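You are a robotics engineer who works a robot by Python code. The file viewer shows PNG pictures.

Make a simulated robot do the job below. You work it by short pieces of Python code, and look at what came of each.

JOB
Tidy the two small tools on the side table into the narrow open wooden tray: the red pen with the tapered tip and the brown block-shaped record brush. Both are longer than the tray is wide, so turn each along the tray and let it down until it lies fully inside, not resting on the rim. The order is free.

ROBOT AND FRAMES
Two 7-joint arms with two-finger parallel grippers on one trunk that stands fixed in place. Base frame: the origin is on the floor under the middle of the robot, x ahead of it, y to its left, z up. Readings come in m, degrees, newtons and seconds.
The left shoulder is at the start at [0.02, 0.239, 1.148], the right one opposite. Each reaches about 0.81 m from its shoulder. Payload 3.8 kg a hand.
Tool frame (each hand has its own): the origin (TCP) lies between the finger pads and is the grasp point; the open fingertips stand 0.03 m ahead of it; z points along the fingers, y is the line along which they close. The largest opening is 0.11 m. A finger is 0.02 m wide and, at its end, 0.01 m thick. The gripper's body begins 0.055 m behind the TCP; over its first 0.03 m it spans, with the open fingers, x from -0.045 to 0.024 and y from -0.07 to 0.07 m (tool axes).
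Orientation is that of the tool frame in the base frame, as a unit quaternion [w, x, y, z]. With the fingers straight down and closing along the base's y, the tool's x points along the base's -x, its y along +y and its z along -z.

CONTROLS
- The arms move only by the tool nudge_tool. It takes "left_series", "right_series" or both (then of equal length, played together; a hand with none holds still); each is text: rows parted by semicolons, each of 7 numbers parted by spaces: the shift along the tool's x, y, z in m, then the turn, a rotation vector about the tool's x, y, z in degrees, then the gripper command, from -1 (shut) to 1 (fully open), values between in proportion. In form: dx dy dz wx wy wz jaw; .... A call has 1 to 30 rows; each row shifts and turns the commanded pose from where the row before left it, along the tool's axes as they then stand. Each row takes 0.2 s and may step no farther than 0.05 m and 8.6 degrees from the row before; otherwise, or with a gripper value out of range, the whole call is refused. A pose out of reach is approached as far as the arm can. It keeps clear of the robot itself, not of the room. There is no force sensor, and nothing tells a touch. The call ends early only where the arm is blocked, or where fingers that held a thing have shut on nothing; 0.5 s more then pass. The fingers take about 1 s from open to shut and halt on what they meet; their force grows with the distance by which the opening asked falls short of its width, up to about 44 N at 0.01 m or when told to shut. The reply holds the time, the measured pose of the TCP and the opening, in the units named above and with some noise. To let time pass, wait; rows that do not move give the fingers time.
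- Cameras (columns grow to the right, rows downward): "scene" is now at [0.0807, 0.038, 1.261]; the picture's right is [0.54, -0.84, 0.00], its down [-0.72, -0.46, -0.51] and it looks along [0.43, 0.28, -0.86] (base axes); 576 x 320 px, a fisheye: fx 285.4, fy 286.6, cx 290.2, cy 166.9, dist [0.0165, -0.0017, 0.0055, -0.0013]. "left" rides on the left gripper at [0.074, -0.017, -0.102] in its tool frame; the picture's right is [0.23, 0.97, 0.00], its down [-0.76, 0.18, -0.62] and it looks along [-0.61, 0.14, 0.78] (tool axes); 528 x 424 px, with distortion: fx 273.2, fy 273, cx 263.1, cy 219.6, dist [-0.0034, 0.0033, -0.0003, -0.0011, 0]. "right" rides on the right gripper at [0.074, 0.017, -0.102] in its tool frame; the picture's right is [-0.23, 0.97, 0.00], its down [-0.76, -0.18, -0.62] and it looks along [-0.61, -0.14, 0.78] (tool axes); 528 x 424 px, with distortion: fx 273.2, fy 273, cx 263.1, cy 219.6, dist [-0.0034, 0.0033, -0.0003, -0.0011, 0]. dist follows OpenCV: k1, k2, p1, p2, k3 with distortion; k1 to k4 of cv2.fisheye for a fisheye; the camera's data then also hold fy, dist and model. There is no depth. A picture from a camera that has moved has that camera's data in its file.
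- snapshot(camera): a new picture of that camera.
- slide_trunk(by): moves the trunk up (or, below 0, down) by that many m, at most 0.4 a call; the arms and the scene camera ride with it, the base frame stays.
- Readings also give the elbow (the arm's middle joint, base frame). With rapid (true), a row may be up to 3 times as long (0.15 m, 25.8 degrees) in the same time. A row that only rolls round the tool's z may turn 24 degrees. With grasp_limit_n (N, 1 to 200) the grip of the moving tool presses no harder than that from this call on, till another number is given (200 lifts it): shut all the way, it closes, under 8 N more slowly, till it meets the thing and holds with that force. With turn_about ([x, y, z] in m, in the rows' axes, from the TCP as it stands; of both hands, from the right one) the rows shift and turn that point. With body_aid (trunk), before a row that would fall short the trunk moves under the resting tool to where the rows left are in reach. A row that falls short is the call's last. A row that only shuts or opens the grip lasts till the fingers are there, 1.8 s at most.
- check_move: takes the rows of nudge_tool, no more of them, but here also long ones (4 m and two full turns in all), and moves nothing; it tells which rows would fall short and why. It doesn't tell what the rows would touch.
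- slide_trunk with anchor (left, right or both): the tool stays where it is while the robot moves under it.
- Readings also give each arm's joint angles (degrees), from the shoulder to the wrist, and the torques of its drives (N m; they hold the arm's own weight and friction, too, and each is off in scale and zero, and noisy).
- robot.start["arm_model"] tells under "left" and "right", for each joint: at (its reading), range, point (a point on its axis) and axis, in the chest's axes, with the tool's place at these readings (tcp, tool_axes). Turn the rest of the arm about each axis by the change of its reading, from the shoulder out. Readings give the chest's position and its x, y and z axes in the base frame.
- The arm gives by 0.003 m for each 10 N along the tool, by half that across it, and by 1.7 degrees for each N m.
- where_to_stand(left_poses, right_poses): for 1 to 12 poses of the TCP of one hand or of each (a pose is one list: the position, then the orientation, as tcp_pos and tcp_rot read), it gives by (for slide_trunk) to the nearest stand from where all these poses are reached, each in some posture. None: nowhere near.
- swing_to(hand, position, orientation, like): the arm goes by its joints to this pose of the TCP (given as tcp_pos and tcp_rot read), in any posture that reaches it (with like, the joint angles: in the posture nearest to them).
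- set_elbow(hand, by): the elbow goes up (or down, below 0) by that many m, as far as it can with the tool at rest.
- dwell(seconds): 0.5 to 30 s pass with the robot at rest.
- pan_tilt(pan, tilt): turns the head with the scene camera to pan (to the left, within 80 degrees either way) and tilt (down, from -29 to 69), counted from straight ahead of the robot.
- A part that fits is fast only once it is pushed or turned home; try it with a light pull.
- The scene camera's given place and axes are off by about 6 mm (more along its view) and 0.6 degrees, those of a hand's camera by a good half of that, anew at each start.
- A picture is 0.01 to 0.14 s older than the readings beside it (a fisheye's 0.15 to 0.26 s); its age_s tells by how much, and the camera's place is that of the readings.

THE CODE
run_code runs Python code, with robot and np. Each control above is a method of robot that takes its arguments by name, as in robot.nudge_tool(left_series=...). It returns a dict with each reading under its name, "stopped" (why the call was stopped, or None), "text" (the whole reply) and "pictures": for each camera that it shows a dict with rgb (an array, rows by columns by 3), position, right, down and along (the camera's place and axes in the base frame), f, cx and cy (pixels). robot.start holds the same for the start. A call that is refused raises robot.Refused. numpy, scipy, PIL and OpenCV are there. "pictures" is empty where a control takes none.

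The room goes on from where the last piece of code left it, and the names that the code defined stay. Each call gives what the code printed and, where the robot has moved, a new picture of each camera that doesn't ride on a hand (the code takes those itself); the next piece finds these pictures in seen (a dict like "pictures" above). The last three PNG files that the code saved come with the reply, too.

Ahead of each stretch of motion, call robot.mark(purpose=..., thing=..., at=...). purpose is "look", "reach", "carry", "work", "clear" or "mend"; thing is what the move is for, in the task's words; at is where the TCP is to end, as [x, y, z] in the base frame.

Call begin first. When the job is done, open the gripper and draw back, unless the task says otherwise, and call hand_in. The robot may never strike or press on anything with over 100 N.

Request:
begin()

```text
The code runs in /workdir/runs/start0.
time: 0.0
left_tcp_pos: [0.3436, 0.4589, 0.9515]
left_tcp_rot: [0.001, 0.0, 1.0, 0.0]
left_grip_width: 0.1101
left_joint angles: [28.1, 85.7, -26.8, 113.5, 87.1, -92.7, 25.4]
left_joint torques: [6.94, 14.2, 4.98, 0.48, -0.02, 0.0, -0.06]
left_elbow: [0.0599, 0.5585, 1.1278]
right_tcp_pos: [0.4181, 0.0658, 0.958]
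right_tcp_rot: [0.0, -0.001, 1.0, 0.0]
right_grip_width: 0.1098
right_joint angles: [77.8, 1.2, -75.0, 84.3, -103.9, 103.1, -100.1]
right_joint torques: [18.37, -2.12, 7.09, 2.07, 0.03, -0.12, 0.38]
right_elbow: [0.3355, -0.2152, 1.0873]
trunk travel left (down, up): [-0.245, 0.325]
chest position: [0.0003, 0.0009, 1.1491]
chest axes: [[1.0, 0.0, 0.0], [0.0, 1.0, 0.0], [0.0, 0.0, 1.0]]
head pan, tilt: [32.5, 59.0]
at 0 s; pictures: scene
```

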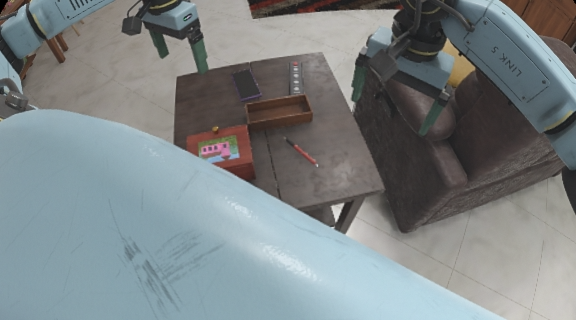

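```python
from PIL import Image
import cv2
print(robot.start.keys())
print(robot.start['arm_model'])
P={}
for c in ['scene','left','right']:
    r=robot.snapshot(camera=c)
    p=r['pictures'][c]; P[c]=p
    print(c,{k:v for k,v in p.items() if k!='rgb'})
    im=Image.fromarray(p['rgb']); im.resize((im.width*2,im.height*2),Image.LANCZOS).save(c+'.png')
```

```text
dict_keys(['stopped', 'text', 'time', 'left_tcp_pos', 'left_tcp_rot', 'left_grip_width', 'left_joint angles', 'left_joint torques', 'left_elbow', 'right_tcp_pos', 'right_tcp_rot', 'right_grip_width', 'right_joint angles', 'right_joint torques', 'right_elbow', 'trunk travel left (down, up)', 'chest position', 'chest axes', 'head pan, tilt', 'pictures', 'arm_model'])
{'left': {'at': [28.12, 85.74, -26.83, 113.49, 87.1, -92.73, 25.38], 'range': [[-66.0, 170.0], [-23.0, 147.0], [-147.0, 147.0], [2.0, 144.0], [-164.0, 164.0], [-115.0, 115.0], [-172.0, 172.0]], 'point': [[0.02, 0.1698, 0.0], [0.02, 0.2388, 0.0], [0.0234, 0.3353, -0.0063], [0.0608, 0.5593, -0.0204], [0.1595, 0.5452, -0.0174], [0.3421, 0.4586, -0.0077], [0.3421, 0.4586, -0.0627]], 'axis': [[0.0, -1.0, 0.0], [0.882, 0.0, 0.4713], [-0.035, -0.9972, 0.0655], [0.0213, -0.0662, -0.9976], [-0.9024, 0.4281, -0.0477], [-0.4286, -0.9035, 0.0001], [0.0, 0.0001, 1.0]], 'slides': [False, False, False, False, False, False, False], 'tcp': [0.3421, 0.4586, -0.1977], 'tool_axes': [[-1.0, -0.0001, 0.0], [-0.0001, 1.0, -0.0001], [0.0, -0.0001, -1.0]]}, 'right': {'at': [77.84, 1.17, -75.03, 84.28, -103.92, 103.06, -100.09], 'range': [[-66.0, 170.0], [-23.0, 147.0], [-147.0, 147.0], [2.0, 144.0], [-164.0, 164.0], [-115.0, 115.0], [-172.0, 172.0]], 'point': [[0.02, -0.1698, 0.0], [0.02, -0.2388, 0.0], [0.1145, -0.2408, -0.0204], [0.3373, -0.2168, -0.0606], [0.3821, -0.129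, -0.046], [0.4167, 0.0651, -0.0002], [0.4167, 0.0651, -0.0552]], 'axis': [[0.0, -1.0, 0.0], [-0.2107, 0.0, -0.9775], [0.9773, -0.0205, -0.2107], [0.1984, -0.2582, 0.9455], [0.1708, 0.959, 0.226], [-0.9845, 0.1753, 0.0], [0.0, 0.0, -1.0]], 'slides': [False, False, False, False, False, False, False], 'tcp': [0.4167, 0.0651, -0.1902], 'tool_axes': [[-1.0, 0.0001, 0.0], [0.0001, 1.0, 0.0], [0.0, 0.0, -1.0]]}}
scene {'position': array([0.0807, 0.038 , 1.261 ]), 'right': array([ 0.5368, -0.8437,  0.    ]), 'down': array([-0.7234, -0.4603, -0.5146]), 'along': array([ 0.4342,  0.2762, -0.8574]), 'f': 285.4, 'cx': 290.2, 'cy': 166.9, 'fy': 286.6, 'dist': array([ 0.0165, -0.0017,  0.0055, -0.0013]), 'model': 'fisheye', 'age_s': 0.231}
left {'position': array([0.2683, 0.4416, 1.0511]), 'right': array([-2.281e-01,  9.736e-01, -7.000e-04]), 'down': array([0.7614, 0.1788, 0.6231]), 'along': array([ 0.6068,  0.1416, -0.7822]), 'f': 273.2, 'cx': 263.1, 'cy': 219.6, 'fy': 273.0, 'dist': array([-0.0034,  0.0033, -0.0003, -0.0011,  0.    ]), 'model': 'radial', 'age_s': 0.04}
right {'position': array([0.3441, 0.0817, 1.0604]), 'right': array([ 2.280e-01,  9.736e-01, -4.000e-04]), 'down': array([ 0.7611, -0.1779,  0.6237]), 'along': array([ 0.6072, -0.1425, -0.7817]), 'f': 273.2, 'cx': 263.1, 'cy': 219.6, 'fy': 273.0, 'dist': array([-0.0034,  0.0033, -0.0003, -0.0011,  0.    ]), 'model': 'radial', 'age_s': 0.041}
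at 0 s; pictures: scene.png, left.png, right.png
```

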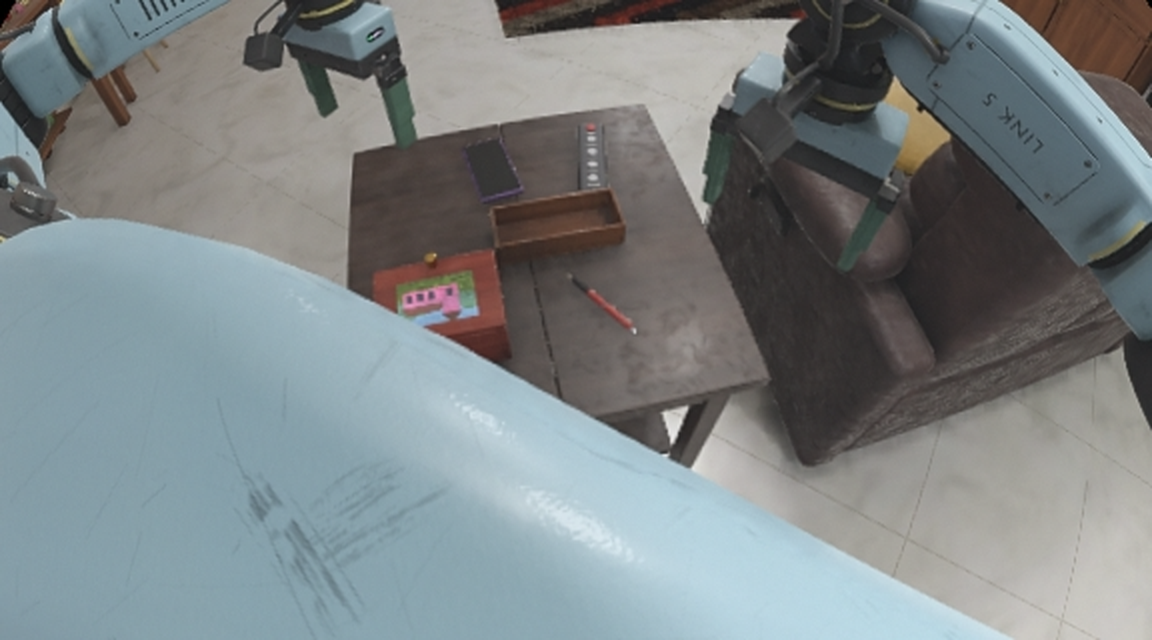

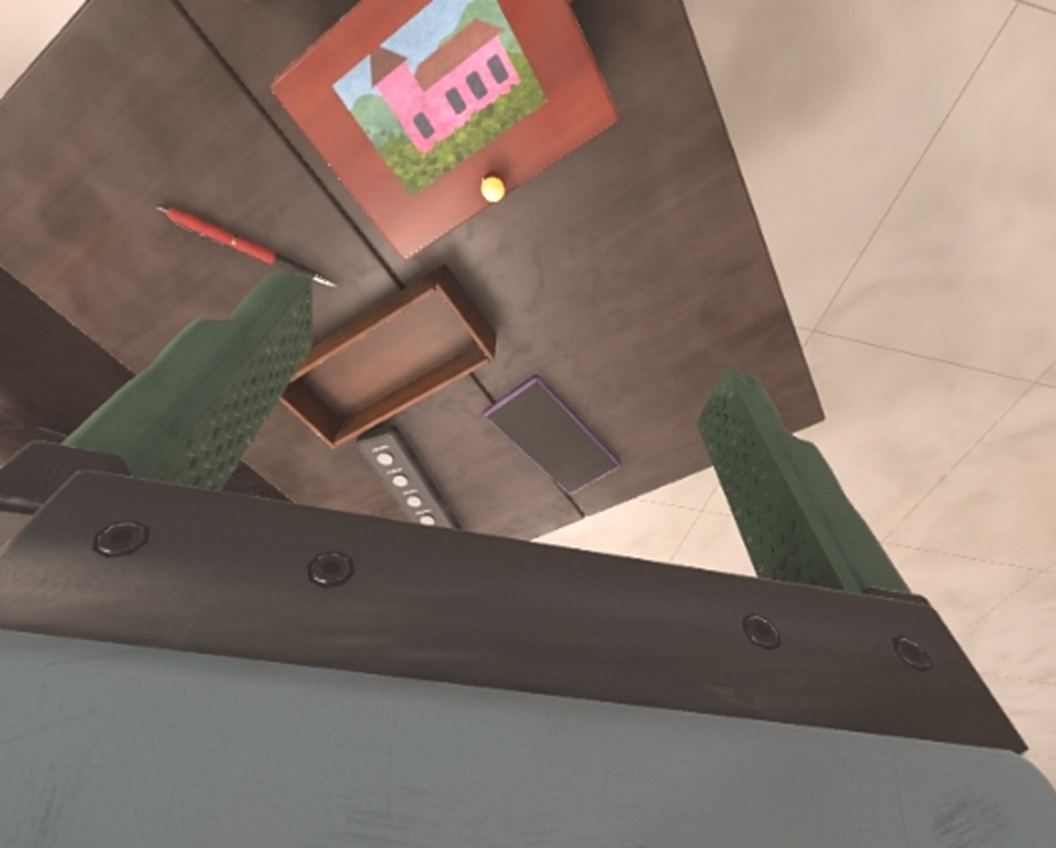

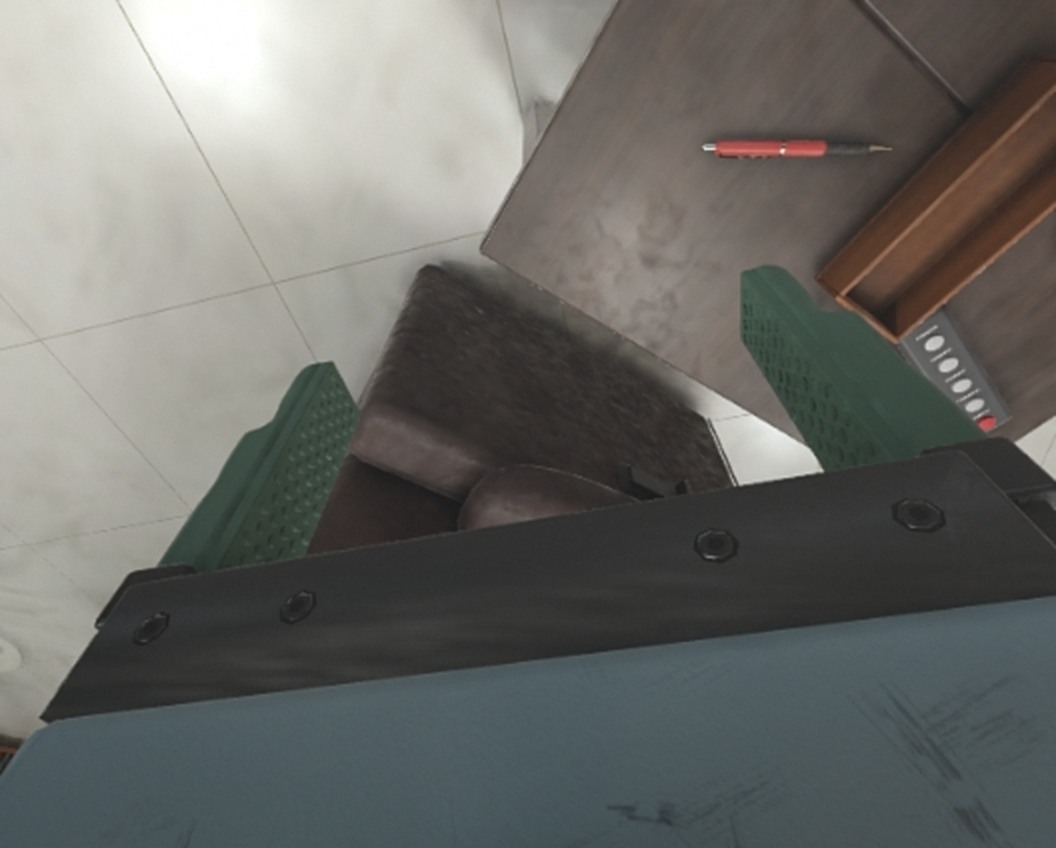

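```python
from scipy.spatial.transform import Rotation as Rot
def Kof(p): return np.array([[p['f'],0,p['cx']],[0,p.get('fy',p['f']),p['cy']],[0,0,1.]])
def Rc(p): return np.stack([p['right'],p['down'],p['along']],1)
def ray(p,uv):
    a=np.array(uv,float).reshape(1,1,2)
    if p.get('model')=='fisheye': n=cv2.fisheye.undistortPoints(a,Kof(p),np.array(p['dist'],float))
    else: n=cv2.undistortPoints(a,Kof(p),np.array(p['dist'],float))
    d=Rc(p)@np.array([n[0,0,0],n[0,0,1],1]); return np.array(p['position']),d/np.linalg.norm(d)
def proj(p,X):
    X=np.atleast_2d(X).astype(float); c=(X-p['position'])@Rc(p)
    if p.get('model')=='fisheye': u,_=cv2.fisheye.projectPoints(c.reshape(-1,1,3),np.zeros(3),np.zeros(3),Kof(p),np.array(p['dist'],float))
    else: u,_=cv2.projectPoints(c.reshape(-1,1,3),np.zeros(3),np.zeros(3),Kof(p),np.array(p['dist'],float))
    return u.reshape(-1,2)
def tri(obs):
    A=np.zeros((3,3));b=np.zeros(3);rs=[ray(p,uv) for p,uv in obs]
    for o,d in rs:
        M=np.eye(3)-np.outer(d,d);A+=M;b+=M@o
    X=np.linalg.solve(A,b)
    return X.round(4),[round(float(np.linalg.norm(np.cross(X-o,d))),4) for o,d in rs]
def onz(p,uv,z):
    o,d=ray(p,uv); return (o+d*(z-o[2])/d[2]).round(4)
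def crop(p,box,s,name):
    im=Image.fromarray(p['rgb']).crop(box); im.resize((im.width*s,im.height*s),Image.BICUBIC).save(name)
S,L,R=P['scene'],P['left'],P['right']
h=lambda u,v:((u+.5)/2-.5,(v+.5)/2-.5)
print('pen button',tri([(S,h(635,332)),(L,h(158,208)),(R,h(703,148))]))
print('pen tip',tri([(S,h(567,274)),(L,h(335,286)),(R,h(892,149))]))
print('table corner',tri([(S,h(768,378)),(R,h(481,250))]))
print('table corner',tri([(S,h(354,153)),(L,h(824,418))]))
print('tray',tri([(S,h(490,208)),(L,h(493,357))]),tri([(S,h(611,189)),(L,h(334,446)),(R,h(897,343))]),tri([(S,h(626,226)),(R,h(817,278))]),tri([(S,h(497,248)),(L,h(436,283))]))
print('box',tri([(S,h(494,251)),(L,h(406,258))]),tri([(S,h(374,272)),(L,h(618,121))]),tri([(S,h(506,324)),(L,h(272,88))]))
crop(L,(60,0,330,100),4,'a.png')
crop(S,(160,40,400,240),5,'b.png')
```

```text
pen button (array([0.4553, 0.1902, 0.6052]), [0.0006, 0.0004, 0.0009])
pen tip (array([0.4882, 0.3247, 0.6052]), [0.0042, 0.0005, 0.0038])
table corner (array([0.4965, 0.0043, 0.5924]), [0.0015, 0.0015])
table corner (array([0.5149, 0.8065, 0.6085]), [0.0012, 0.0012])
tray (array([0.5022, 0.4666, 0.647 ]), [0.0007, 0.0007]) (array([0.6348, 0.3369, 0.6446]), [0.0009, 0.001, 0.0015]) (array([0.5388, 0.2531, 0.6916]), [0.0072, 0.0072]) (array([0.4483, 0.4115, 0.645 ]), [0.0001, 0.0001])
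box (array([0.4211, 0.3914, 0.6786]), [0.0007, 0.0007]) (array([0.3071, 0.506 , 0.6847]), [0.0009, 0.0009]) (array([0.3379, 0.3084, 0.6816]), [0.0, 0.0])
at 0 s; pictures: a.png, b.png
```

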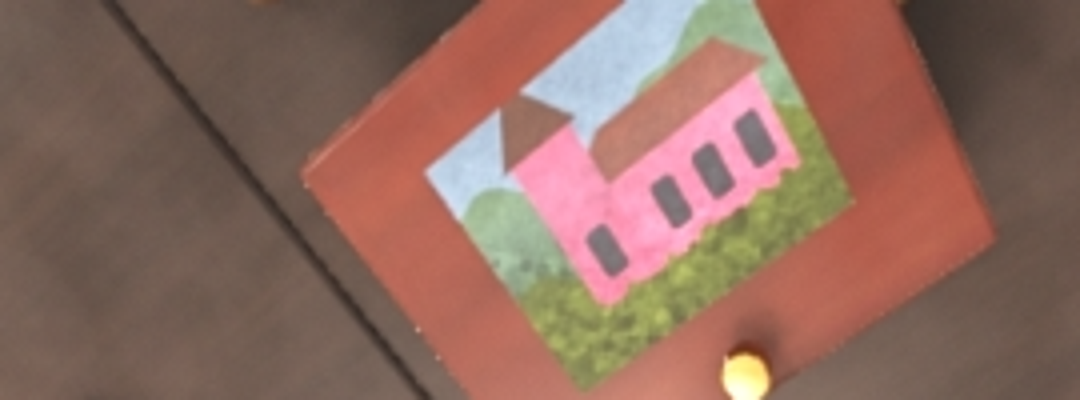

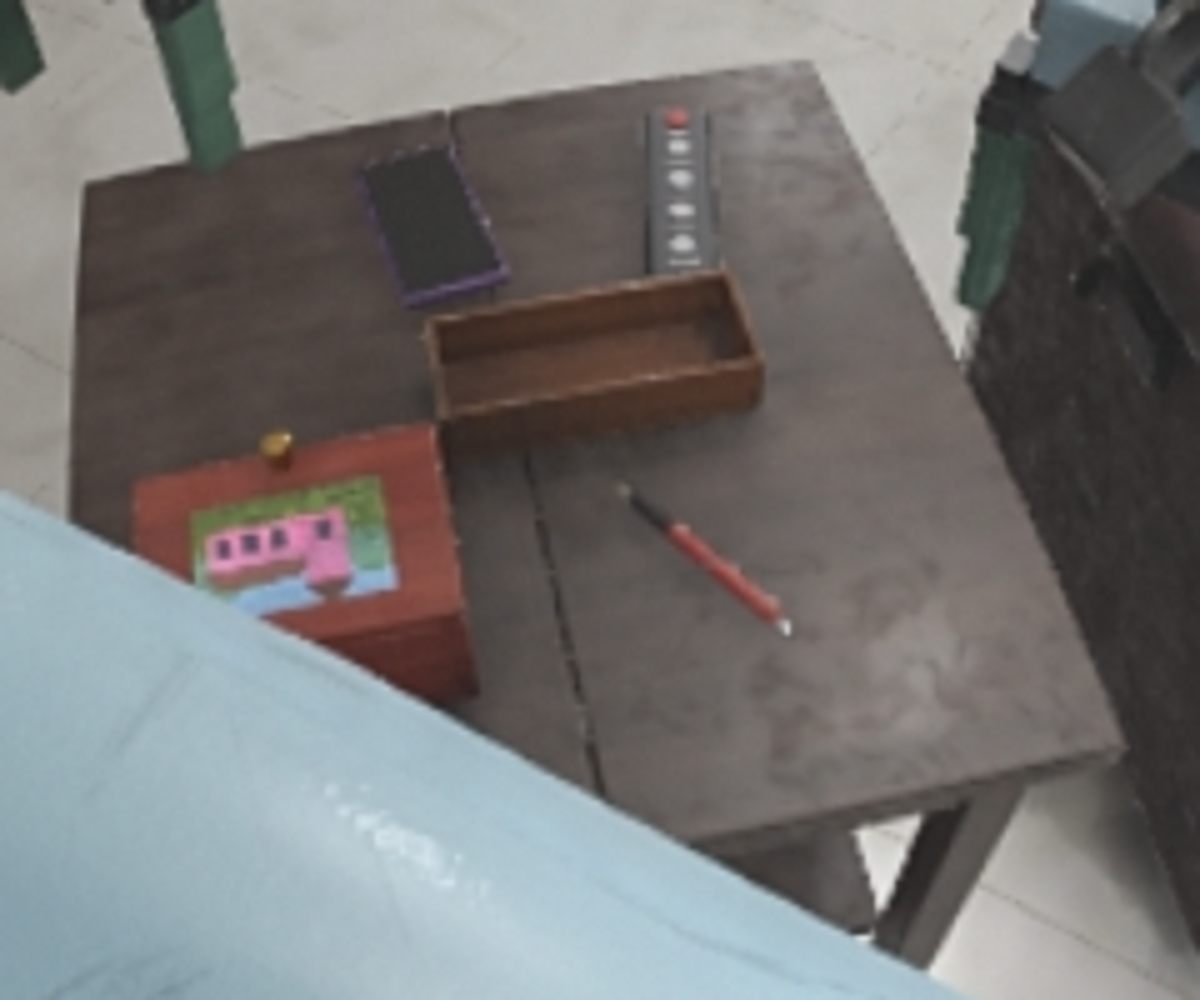

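```python
print(onz(L,(126,0),0.62), onz(S,(250,183),0.6), onz(S,(180,147),0.6))
robot.mark(purpose='look',thing='record brush',at=[0.3436,0.4589,0.9515])
r=robot.pan_tilt(pan=5,tilt=59)
print(r['text'])
S2=robot.snapshot(camera='scene')['pictures']['scene']
print({k:v for k,v in S2.items() if k!='rgb'})
crop(S2,(80,40,360,280),4,'b.png')
```

```text
[0.3051 0.2772 0.62  ] [0.3171 0.3138 0.6   ] [0.2976 0.5641 0.6   ]
time: 1.3
left_tcp_pos: [0.3436, 0.4588, 0.9515]
left_tcp_rot: [0.001, 0.0, 1.0, 0.0]
left_grip_width: 0.1101
left_joint angles: [28.1, 85.7, -26.8, 113.5, 87.1, -92.7, 25.4]
left_joint torques: [7.03, 14.36, 4.93, 0.5, -0.01, 0.01, -0.07]
left_elbow: [0.0599, 0.5585, 1.1278]
right_tcp_pos: [0.418, 0.0658, 0.958]
right_tcp_rot: [0.0, -0.001, 1.0, 0.0]
right_grip_width: 0.1098
right_joint angles: [77.8, 1.2, -75.0, 84.3, -103.9, 103.1, -100.1]
right_joint torques: [18.42, -1.4, 6.97, 2.45, -0.02, -0.06, 0.36]
right_elbow: [0.3355, -0.2152, 1.0873]
trunk travel left (down, up): [-0.245, 0.325]
chest position: [0.0003, 0.0009, 1.1491]
chest axes: [[1.0, 0.0, 0.0], [0.0, 1.0, 0.0], [0.0, 0.0, 1.0]]
head pan, tilt: [5.0, 59.0]
{'position': array([0.0915, 0.0061, 1.261 ]), 'right': array([ 0.0868, -0.9962,  0.    ]), 'down': array([-0.8542, -0.0744, -0.5146]), 'along': array([ 0.5126,  0.0446, -0.8574]), 'f': 285.4, 'cx': 290.2, 'cy': 166.9, 'fy': 286.6, 'dist': array([ 0.0165, -0.0017,  0.0055, -0.0013]), 'model': 'fisheye', 'age_s': 0.22}
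at 1 s; pictures: scene, b.png
```

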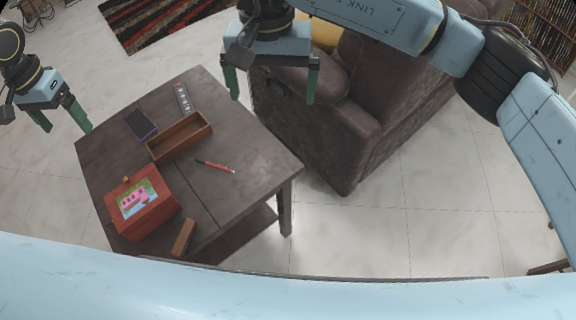

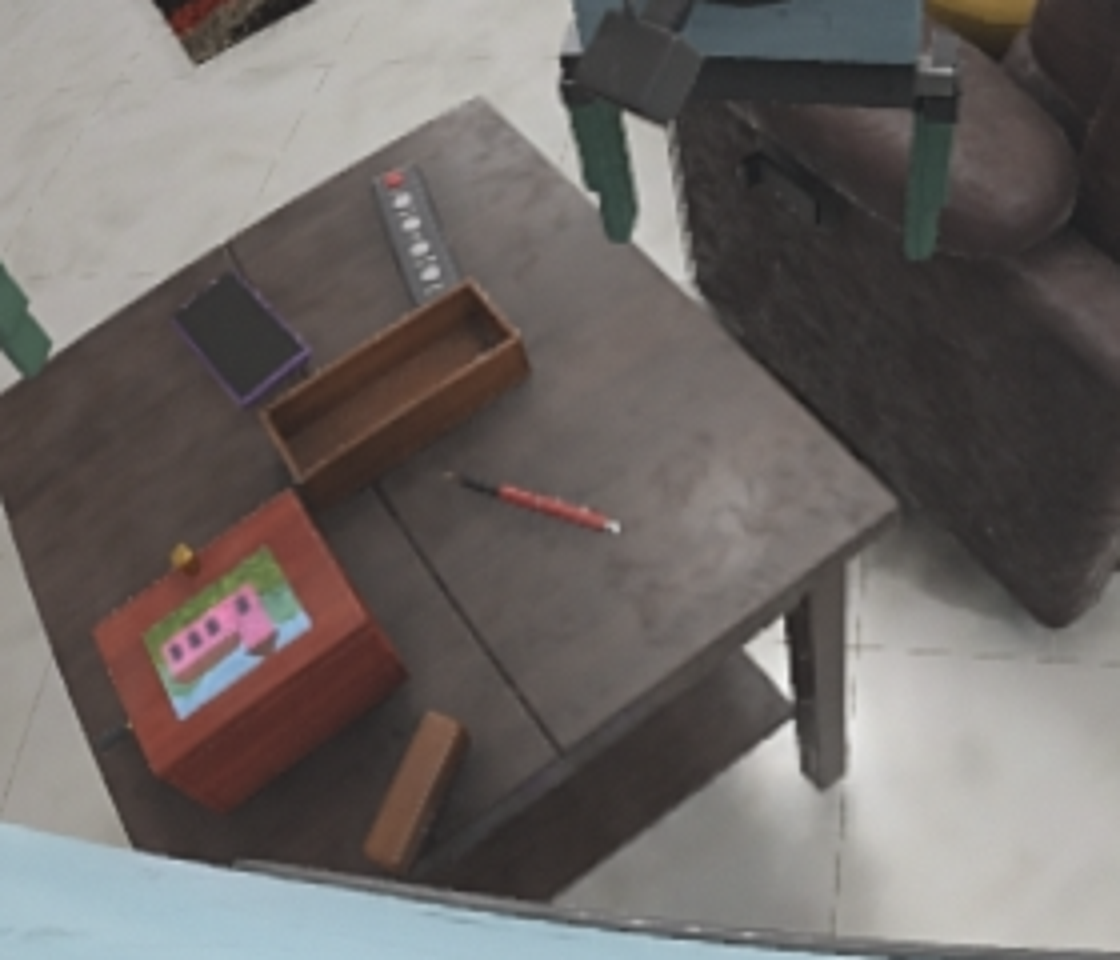

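```python
def snap(c,n=6):
    ps=[robot.snapshot(camera=c)['pictures'][c] for _ in range(n)]
    p=dict(ps[-1]); p['rgb']=np.mean([q['rgb'] for q in ps],0).round().astype(np.uint8)
    for k in ['position','right','down','along']: p[k]=np.mean([q[k] for q in ps],0)
    return p
S2=snap('scene'); L=snap('left'); R=snap('right')
def crop(p,box,s,name,g=0.75):
    im=Image.fromarray((255*(p['rgb']/255.)**g).astype(np.uint8)).crop(box); im.resize((im.width*s,im.height*s),Image.BICUBIC).save(name)
crop(S2,(150,200,220,270),12,'a.png')
crop(S2,(135,100,245,185),10,'b.png')
crop(L,(70,90,260,235),6,'c.png')
```

```text
at 1 s; pictures: a.png, b.png, c.png
```

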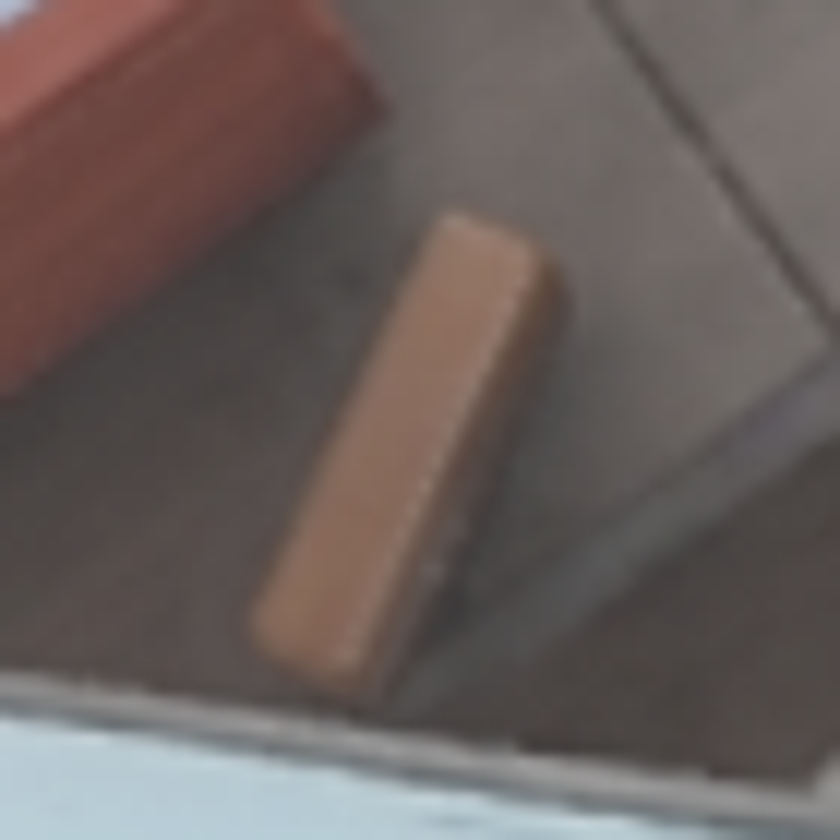

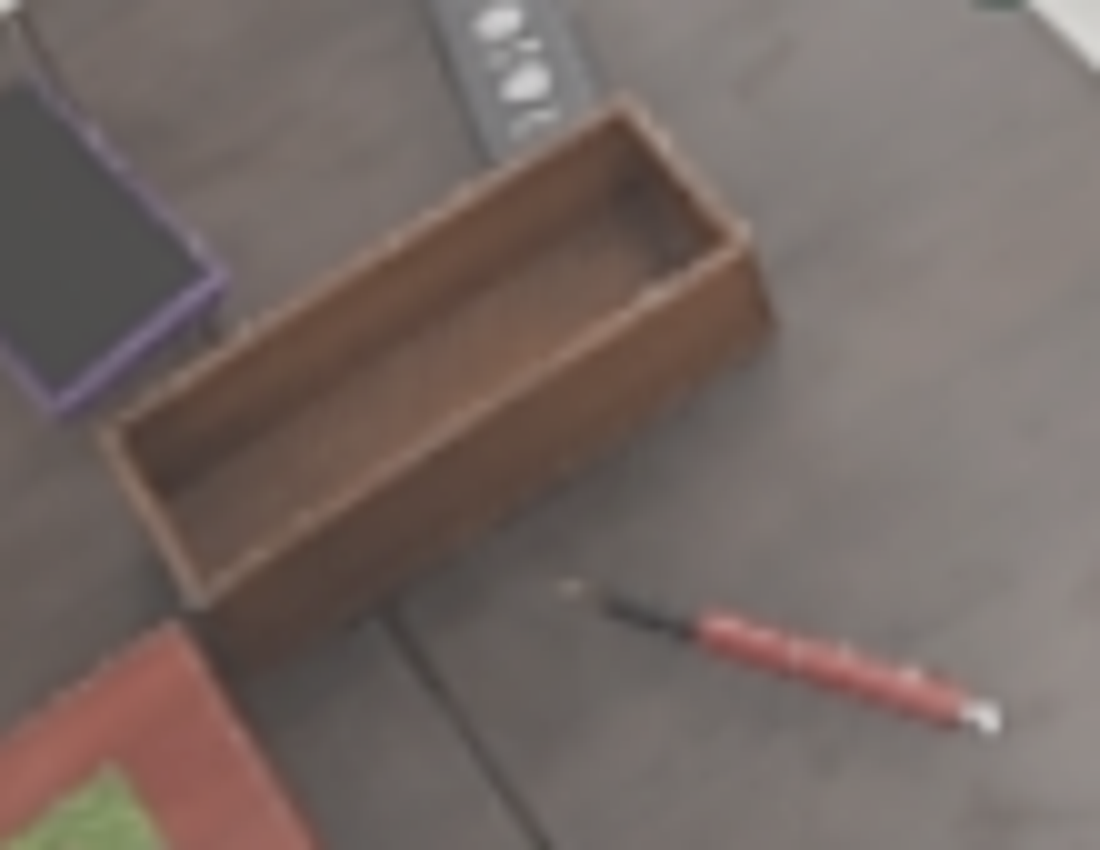

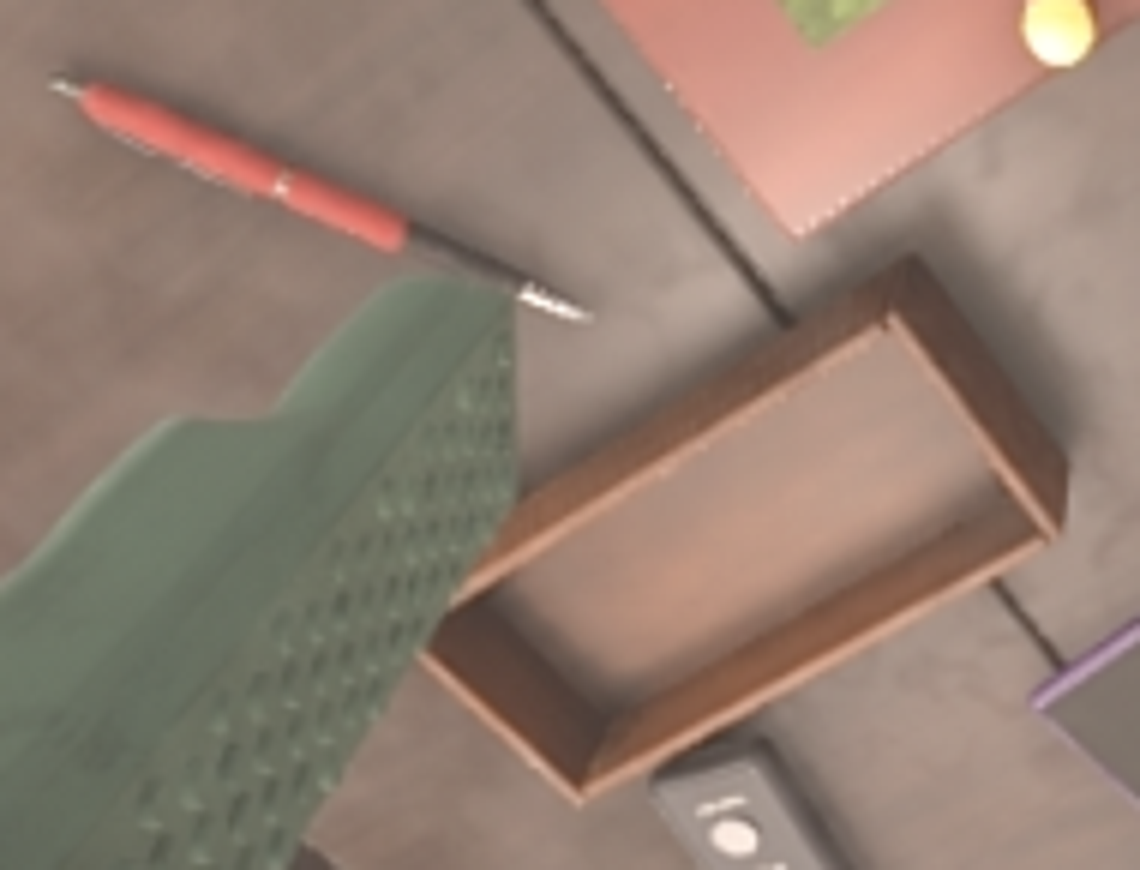

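```python
def cc(box,s): return lambda u,v:(box[0]+(u+.5)/s-.5,box[1]+(v+.5)/s-.5)
a=cc((150,200),12); b=cc((135,100),10); c=cc((70,90),6)
print('rim outer')
print(tri([(S2,b(103,432)),(L,c(1060,537))]))
print(tri([(S2,b(195,607)),(L,c(890,314))]))
print(tri([(S2,b(622,95)),(L,c(580,806))]))
print(onz(S2,b(752,235),0.645))
print('base',tri([(S2,b(250,680)),(L,c(912,253))]), onz(L,c(912,253),0.6),onz(L,c(1068,462),0.6),onz(S2,b(776,325),.6))
for z in (0.645,):
    print([onz(L,c(*q),z) for q in [(1060,537),(890,314),(580,806)]])
print('pen',tri([(S2,b(1000,722)),(L,c(50,83))]),tri([(S2,b(555,585)),(L,c(594,320))]),tri([(S2,b(697,627)),(L,c(405,232))]))
for z in (0.62,0.63):
    print('brush',[onz(S2,a(*q),z) for q in [(447,207),(540,250),(345,675),(248,630)]])
print([onz(S2,a(*q),0.6) for q in [(572,300),(385,705),(385,120),(835,345),(400,700)]])
crop(R,(330,10,528,190),6,'a.png')
```

```text
rim outer
(array([0.5042, 0.4671, 0.6452]), [0.0001, 0.0001])
(array([0.4475, 0.4122, 0.6479]), [0.0007, 0.0007])
(array([0.6356, 0.3365, 0.6467]), [0.0005, 0.0005])
[0.5856 0.2813 0.645 ]
base (array([0.448 , 0.4127, 0.6064]), [0.0002, 0.0002]) [0.4504 0.4123 0.6   ] [0.5041 0.4673 0.6   ] [0.5875 0.2848 0.6   ]
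[array([0.5042, 0.4671, 0.645 ]), array([0.4495, 0.4119, 0.645 ]), array([0.6364, 0.3361, 0.645 ])]
pen (array([0.4557, 0.1881, 0.6041]), [0.0004, 0.0004]) (array([0.4886, 0.3271, 0.6042]), [0.0001, 0.0001]) (array([0.4732, 0.278 , 0.6105]), [0.0013, 0.0013])
brush [array([0.3088, 0.2833, 0.62  ]), array([0.3021, 0.2606, 0.62  ]), array([0.2081, 0.2823, 0.62  ]), array([0.2137, 0.3054, 0.62  ])]
brush [array([0.3054, 0.2789, 0.63  ]), array([0.2988, 0.2566, 0.63  ]), array([0.2063, 0.278 , 0.63  ]), array([0.2118, 0.3007, 0.63  ])]
[array([0.2986, 0.2589, 0.6   ]), array([0.207 , 0.2808, 0.6   ]), array([0.3335, 0.3113, 0.6   ]), array([0.2961, 0.2   , 0.6   ]), array([0.2085, 0.2778, 0.6   ])]
at 1 s; pictures: a.png
```

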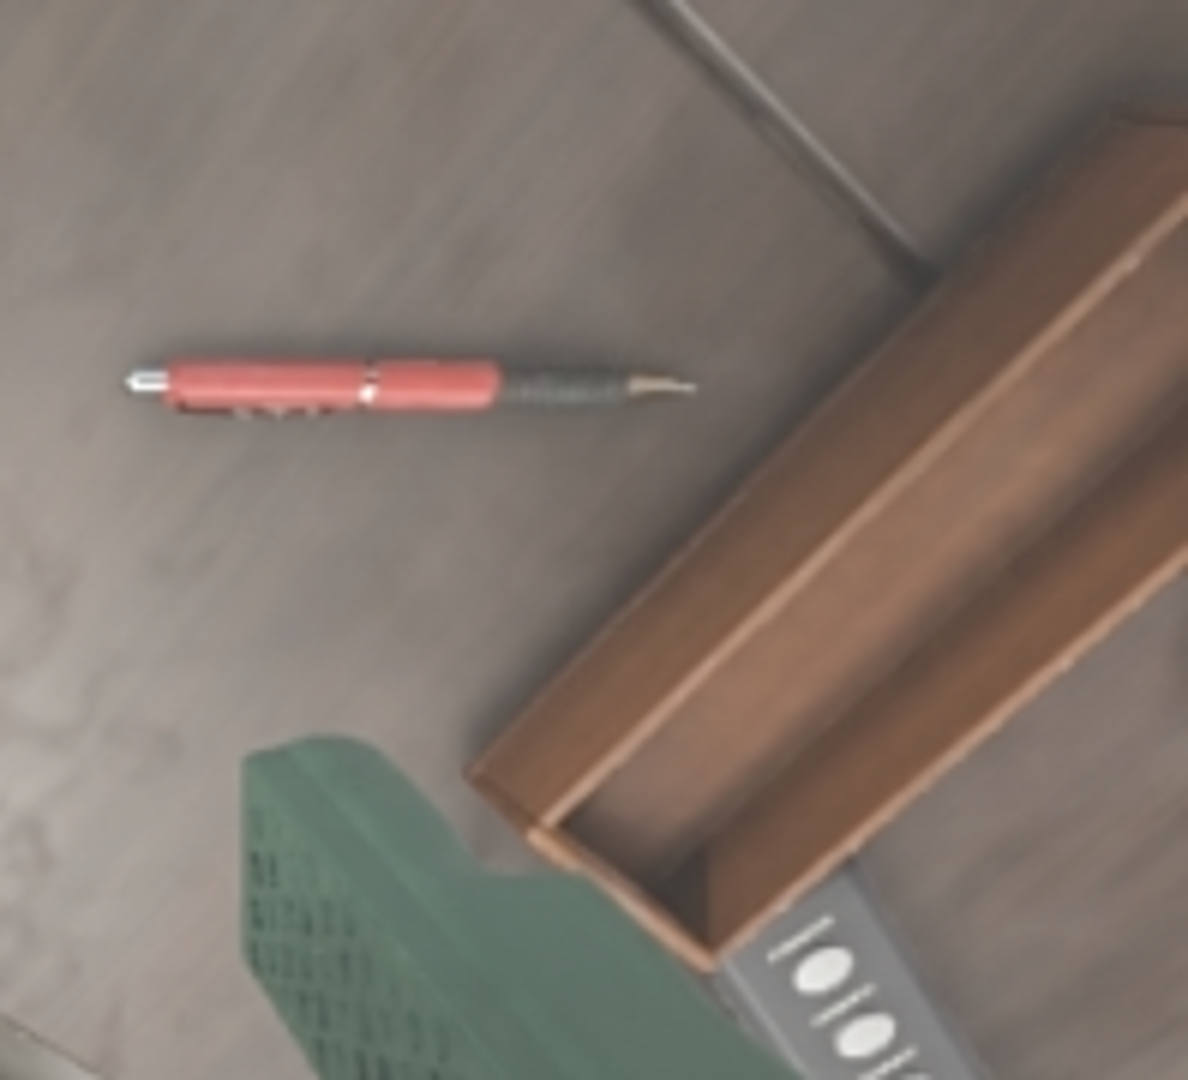

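```python
crop(S2,(210,30,330,115),10,'a.png')
crop(L,(0,110,528,330),2,'b.png')
def Rd(psi): return Rot.from_euler('z',psi,degrees=True)*Rot.from_matrix(np.diag([-1.,1,-1]))
def q(Rr): x=Rr.as_quat(); return [float(x[3]),float(x[0]),float(x[1]),float(x[2])]
def Rq(w): return Rot.from_quat([w[1],w[2],w[3],w[0]])
poses=[[0.258,0.283,0.635]+q(Rd(-13)),[0.258,0.283,0.76]+q(Rd(-13)),[0.543,0.374,0.635]+q(Rd(-45)),[0.57,0.35,0.635]+q(Rd(-45)),[0.543,0.374,0.75]+q(Rd(-45)),[0.472,0.258,0.63]+q(Rd(-103))]
print(robot.where_to_stand(left_poses=poses))
d=cc((330,10),6)
print(tri([(S2,b(1000,722)),(L,c(50,83)),(R,d(124,381))]),tri([(S2,b(555,585)),(L,c(594,320)),(R,d(698,388))]))
print(tri([(S2,b(622,95)),(L,c(580,806)),(R,d(711,974))]),tri([(S2,b(752,235)),(R,d(524,836))]),tri([(S2,b(776,325)),(R,d(464,773))]),tri([(L,c(912,253)),(R,d(1115,105))]))
```

```text
{'stopped': None, 'text': 'by: None', 'by': None, 'pictures': {}}
(array([0.4549, 0.1887, 0.6053]), [0.0011, 0.0002, 0.0009]) (array([0.4881, 0.3275, 0.6059]), [0.0011, 0.0001, 0.0011])
(array([0.6355, 0.3365, 0.647 ]), [0.0005, 0.0006, 0.0003]) (array([0.5707, 0.2728, 0.6634]), [0.0003, 0.0003]) (array([0.5719, 0.2754, 0.6205]), [0.0007, 0.0007]) (array([0.4493, 0.4125, 0.6029]), [0.0001, 0.0001])
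at 1 s; pictures: scene, a.png, b.png
```

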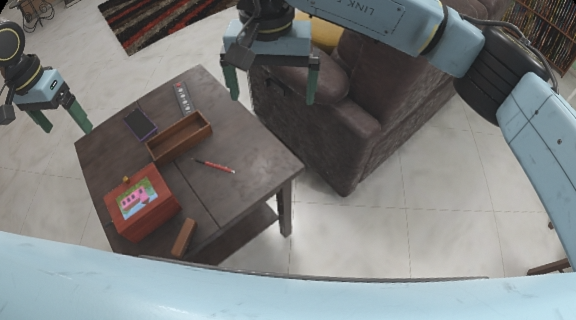

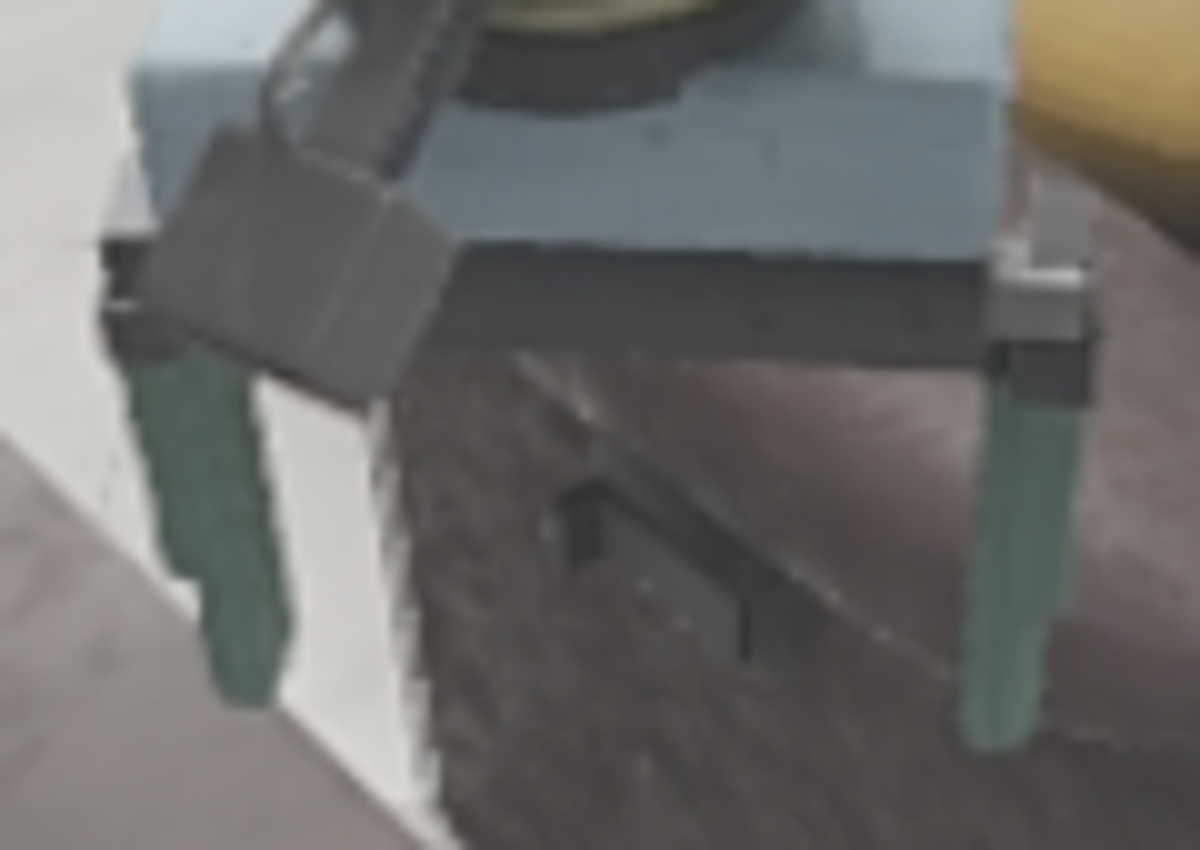

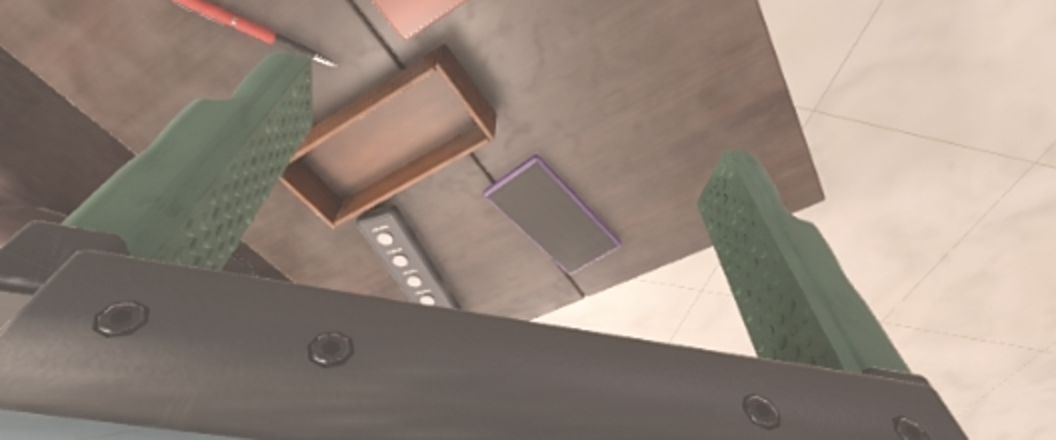

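```python
for p_ in poses: print(p_[:3],robot.where_to_stand(left_poses=[p_])['by'])
AM=robot.start['arm_model']['left']
at=np.array(AM['at']);pts=np.array(AM['point']);axs=np.array(AM['axis']);rng=np.array(AM['range'])
axs=axs/np.linalg.norm(axs,axis=1)[:,None]
def fk(qq):
    Rr=np.eye(3);t=np.zeros(3);J=[]
    for i in range(7):
        J.append(Rr@pts[i]+t)
        Ri=Rot.from_rotvec(axs[i]*np.radians(qq[i]-at[i])).as_matrix()
        t=t+Rr@(pts[i]-Ri@pts[i]);Rr=Rr@Ri
    return Rr@np.array(AM['tcp'])+t,Rr@np.array(AM['tool_axes']).T,np.array(J)
from scipy.optimize import least_squares
def ik(p,Rr,ch,q0):
    def f(x):
        t,M,_=fk(x)
        return np.r_[(t+[0,0,ch]-p)*100,Rot.from_matrix(M@Rr.as_matrix().T).as_rotvec()*30,(x-q0)*0.001]
    s=least_squares(f,np.clip(q0,rng[:,0]+1.1,rng[:,1]-1.1),bounds=(rng[:,0]+1,rng[:,1]-1))
    return s.x,np.linalg.norm(s.fun[:6])/100
for by in (-0.1,-0.15,-0.2,-0.24):
    print(by)
    for p_ in poses:
        x,e=ik(np.array(p_[:3]),Rq(p_[3:]),1.149+by,at)
        print('  ',p_[:3],x.round(0),round(e,4),(fk(x)[2][3]+[0,0,1.149+by]).round(2))
```

```text
[0.258, 0.283, 0.635] 0.0
[0.258, 0.283, 0.76] 0.0
[0.543, 0.374, 0.635] -0.2
[0.57, 0.35, 0.635] -0.2
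[0.543, 0.374, 0.75] -0.2
[0.472, 0.258, 0.63] -0.2
-0.1
   [0.258, 0.283, 0.635] [ 10.  61. -47. 127.  46. -83.  42.] 0.0 [0.07 0.51 0.88]
   [0.258, 0.283, 0.76] [ 22.  68. -39. 141.  65. -96.  48.] 0.0 [0.09 0.53 0.93]
   [0.543, 0.374, 0.635] [ 53.  34. -56.  51.  60. -80. -35.] 0.0 [0.25 0.4  0.89]
   [0.57, 0.35, 0.635] [ 58.  27. -57.  39.  59. -78. -38.] 0.0 [0.28 0.36 0.9 ]
   [0.543, 0.374, 0.75] [ 59.  41. -53.  67.  63. -94. -28.] 0.0 [0.25 0.43 0.93]
   [0.472, 0.258, 0.63] [ 47.  38. -64.  82.  58. -82. -65.] 0.0 [0.23 0.42 0.88]
-0.15
   [0.258, 0.283, 0.635] [ 14.  64. -44. 134.  53. -89.  44.] 0.0 [0.08 0.52 0.85]
   [0.258, 0.283, 0.76] [ 40.  72. -48. 143.  77. -97.  52.] 0.0059 [0.11 0.54 0.92]
   [0.543, 0.374, 0.635] [ 55.  38. -55.  60.  61. -86. -31.] 0.0 [0.25 0.42 0.86]
   [0.57, 0.35, 0.635] [ 59.  31. -57.  50.  60. -85. -33.] 0.0 [0.28 0.39 0.87]
   [0.543, 0.374, 0.75] [  63.   43.  -52.   69.   65. -100.  -27.] 0.0 [0.25 0.44 0.9 ]
   [0.472, 0.258, 0.63] [ 50.  41. -62.  88.  61. -89. -63.] 0.0 [0.23 0.43 0.84]
-0.2
   [0.258, 0.283, 0.635] [ 19.  67. -41. 139.  61. -94.  47.] 0.0 [0.09 0.53 0.82]
   [0.258, 0.283, 0.76] [  57.   74.  -54.  143.   89. -100.   53.] 0.01 [0.12 0.54 0.9 ]
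   [0.543, 0.374, 0.635] [ 58.  41. -53.  65.  63. -92. -29.] 0.0 [0.25 0.43 0.83]
   [0.57, 0.35, 0.635] [ 62.  34. -55.  56.  61. -91. -30.] 0.0 [0.28 0.4  0.83]
   [0.543, 0.374, 0.75] [  68.   43.  -51.   71.   66. -106.  -26.] 0.0 [0.26 0.44 0.87]
   [0.472, 0.258, 0.63] [ 53.  42. -59.  93.  64. -95. -61.] 0.0 [0.23 0.44 0.81]
-0.24
   [0.258, 0.283, 0.635] [ 24.  69. -38. 143.  68. -98.  49.] 0.0 [0.1  0.53 0.79]
   [0.258, 0.283, 0.76] [  59.   72.  -46.  143.   97. -106.   56.] 0.0072 [0.13 0.54 0.86]
   [0.543, 0.374, 0.635] [ 61.  42. -52.  68.  64. -97. -28.] 0.0 [0.25 0.44 0.8 ]
   [0.57, 0.35, 0.635] [ 65.  36. -55.  60.  62. -96. -29.] 0.0 [0.28 0.41 0.81]
   [0.543, 0.374, 0.75] [  72.   43.  -51.   70.   67. -110.  -26.] 0.0 [0.27 0.44 0.85]
   [0.472, 0.258, 0.63] [  56.   43.  -57.   95.   67. -100.  -60.] 0.0 [0.24 0.44 0.78]
at 1 s; pictures: scene
```

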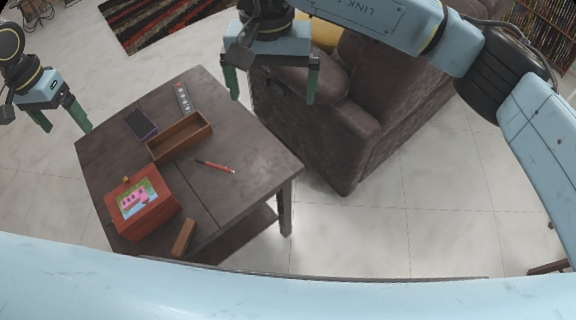

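```python
robot.mark(purpose='reach',thing='record brush',at=[0.3436,0.4589,0.8515])
st=robot.slide_trunk(by=-0.1)
print(st['text'])
S3=snap('scene'); L3=snap('left'); R3=snap('right')
print(proj(S3,[[0.258,0.283,0.62]]))
crop(S3,(130,190,210,270),12,'a.png')
crop(L3,(0,0,528,300),2,'b.png')
crop(R3,(0,0,528,300),2,'c.png')
```

```text
time: 3.0
left_tcp_pos: [0.3423, 0.4587, 0.851]
left_tcp_rot: [0.001, 0.0, 1.0, 0.0]
left_grip_width: 0.1101
left_joint angles: [30.3, 86.1, -28.8, 113.5, 87.5, -92.7, 25.4]
left_joint torques: [6.58, 13.16, 4.9, 0.2, -0.14, 0.11, -0.09]
left_elbow: [0.0591, 0.5597, 1.0317]
right_tcp_pos: [0.416, 0.0642, 0.8588]
right_tcp_rot: [0.0, -0.001, 1.0, 0.0]
right_grip_width: 0.1098
right_joint angles: [78.3, 1.2, -75.2, 84.2, -103.4, 103.0, -100.0]
right_joint torques: [17.88, -2.15, 6.09, 2.06, -0.13, -0.08, 0.26]
right_elbow: [0.3358, -0.2181, 0.9901]
trunk travel left (down, up): [-0.145, 0.425]
chest position: [0.0001, 0.0005, 1.0479]
chest axes: [[1.0, 0.0, 0.0001], [0.0, 1.0, 0.0001], [-0.0001, -0.0001, 1.0]]
head pan, tilt: [5.0, 59.0]
[[166.59193368 221.41615291]]
at 3 s; pictures: scene, a.png, b.png, c.png
```

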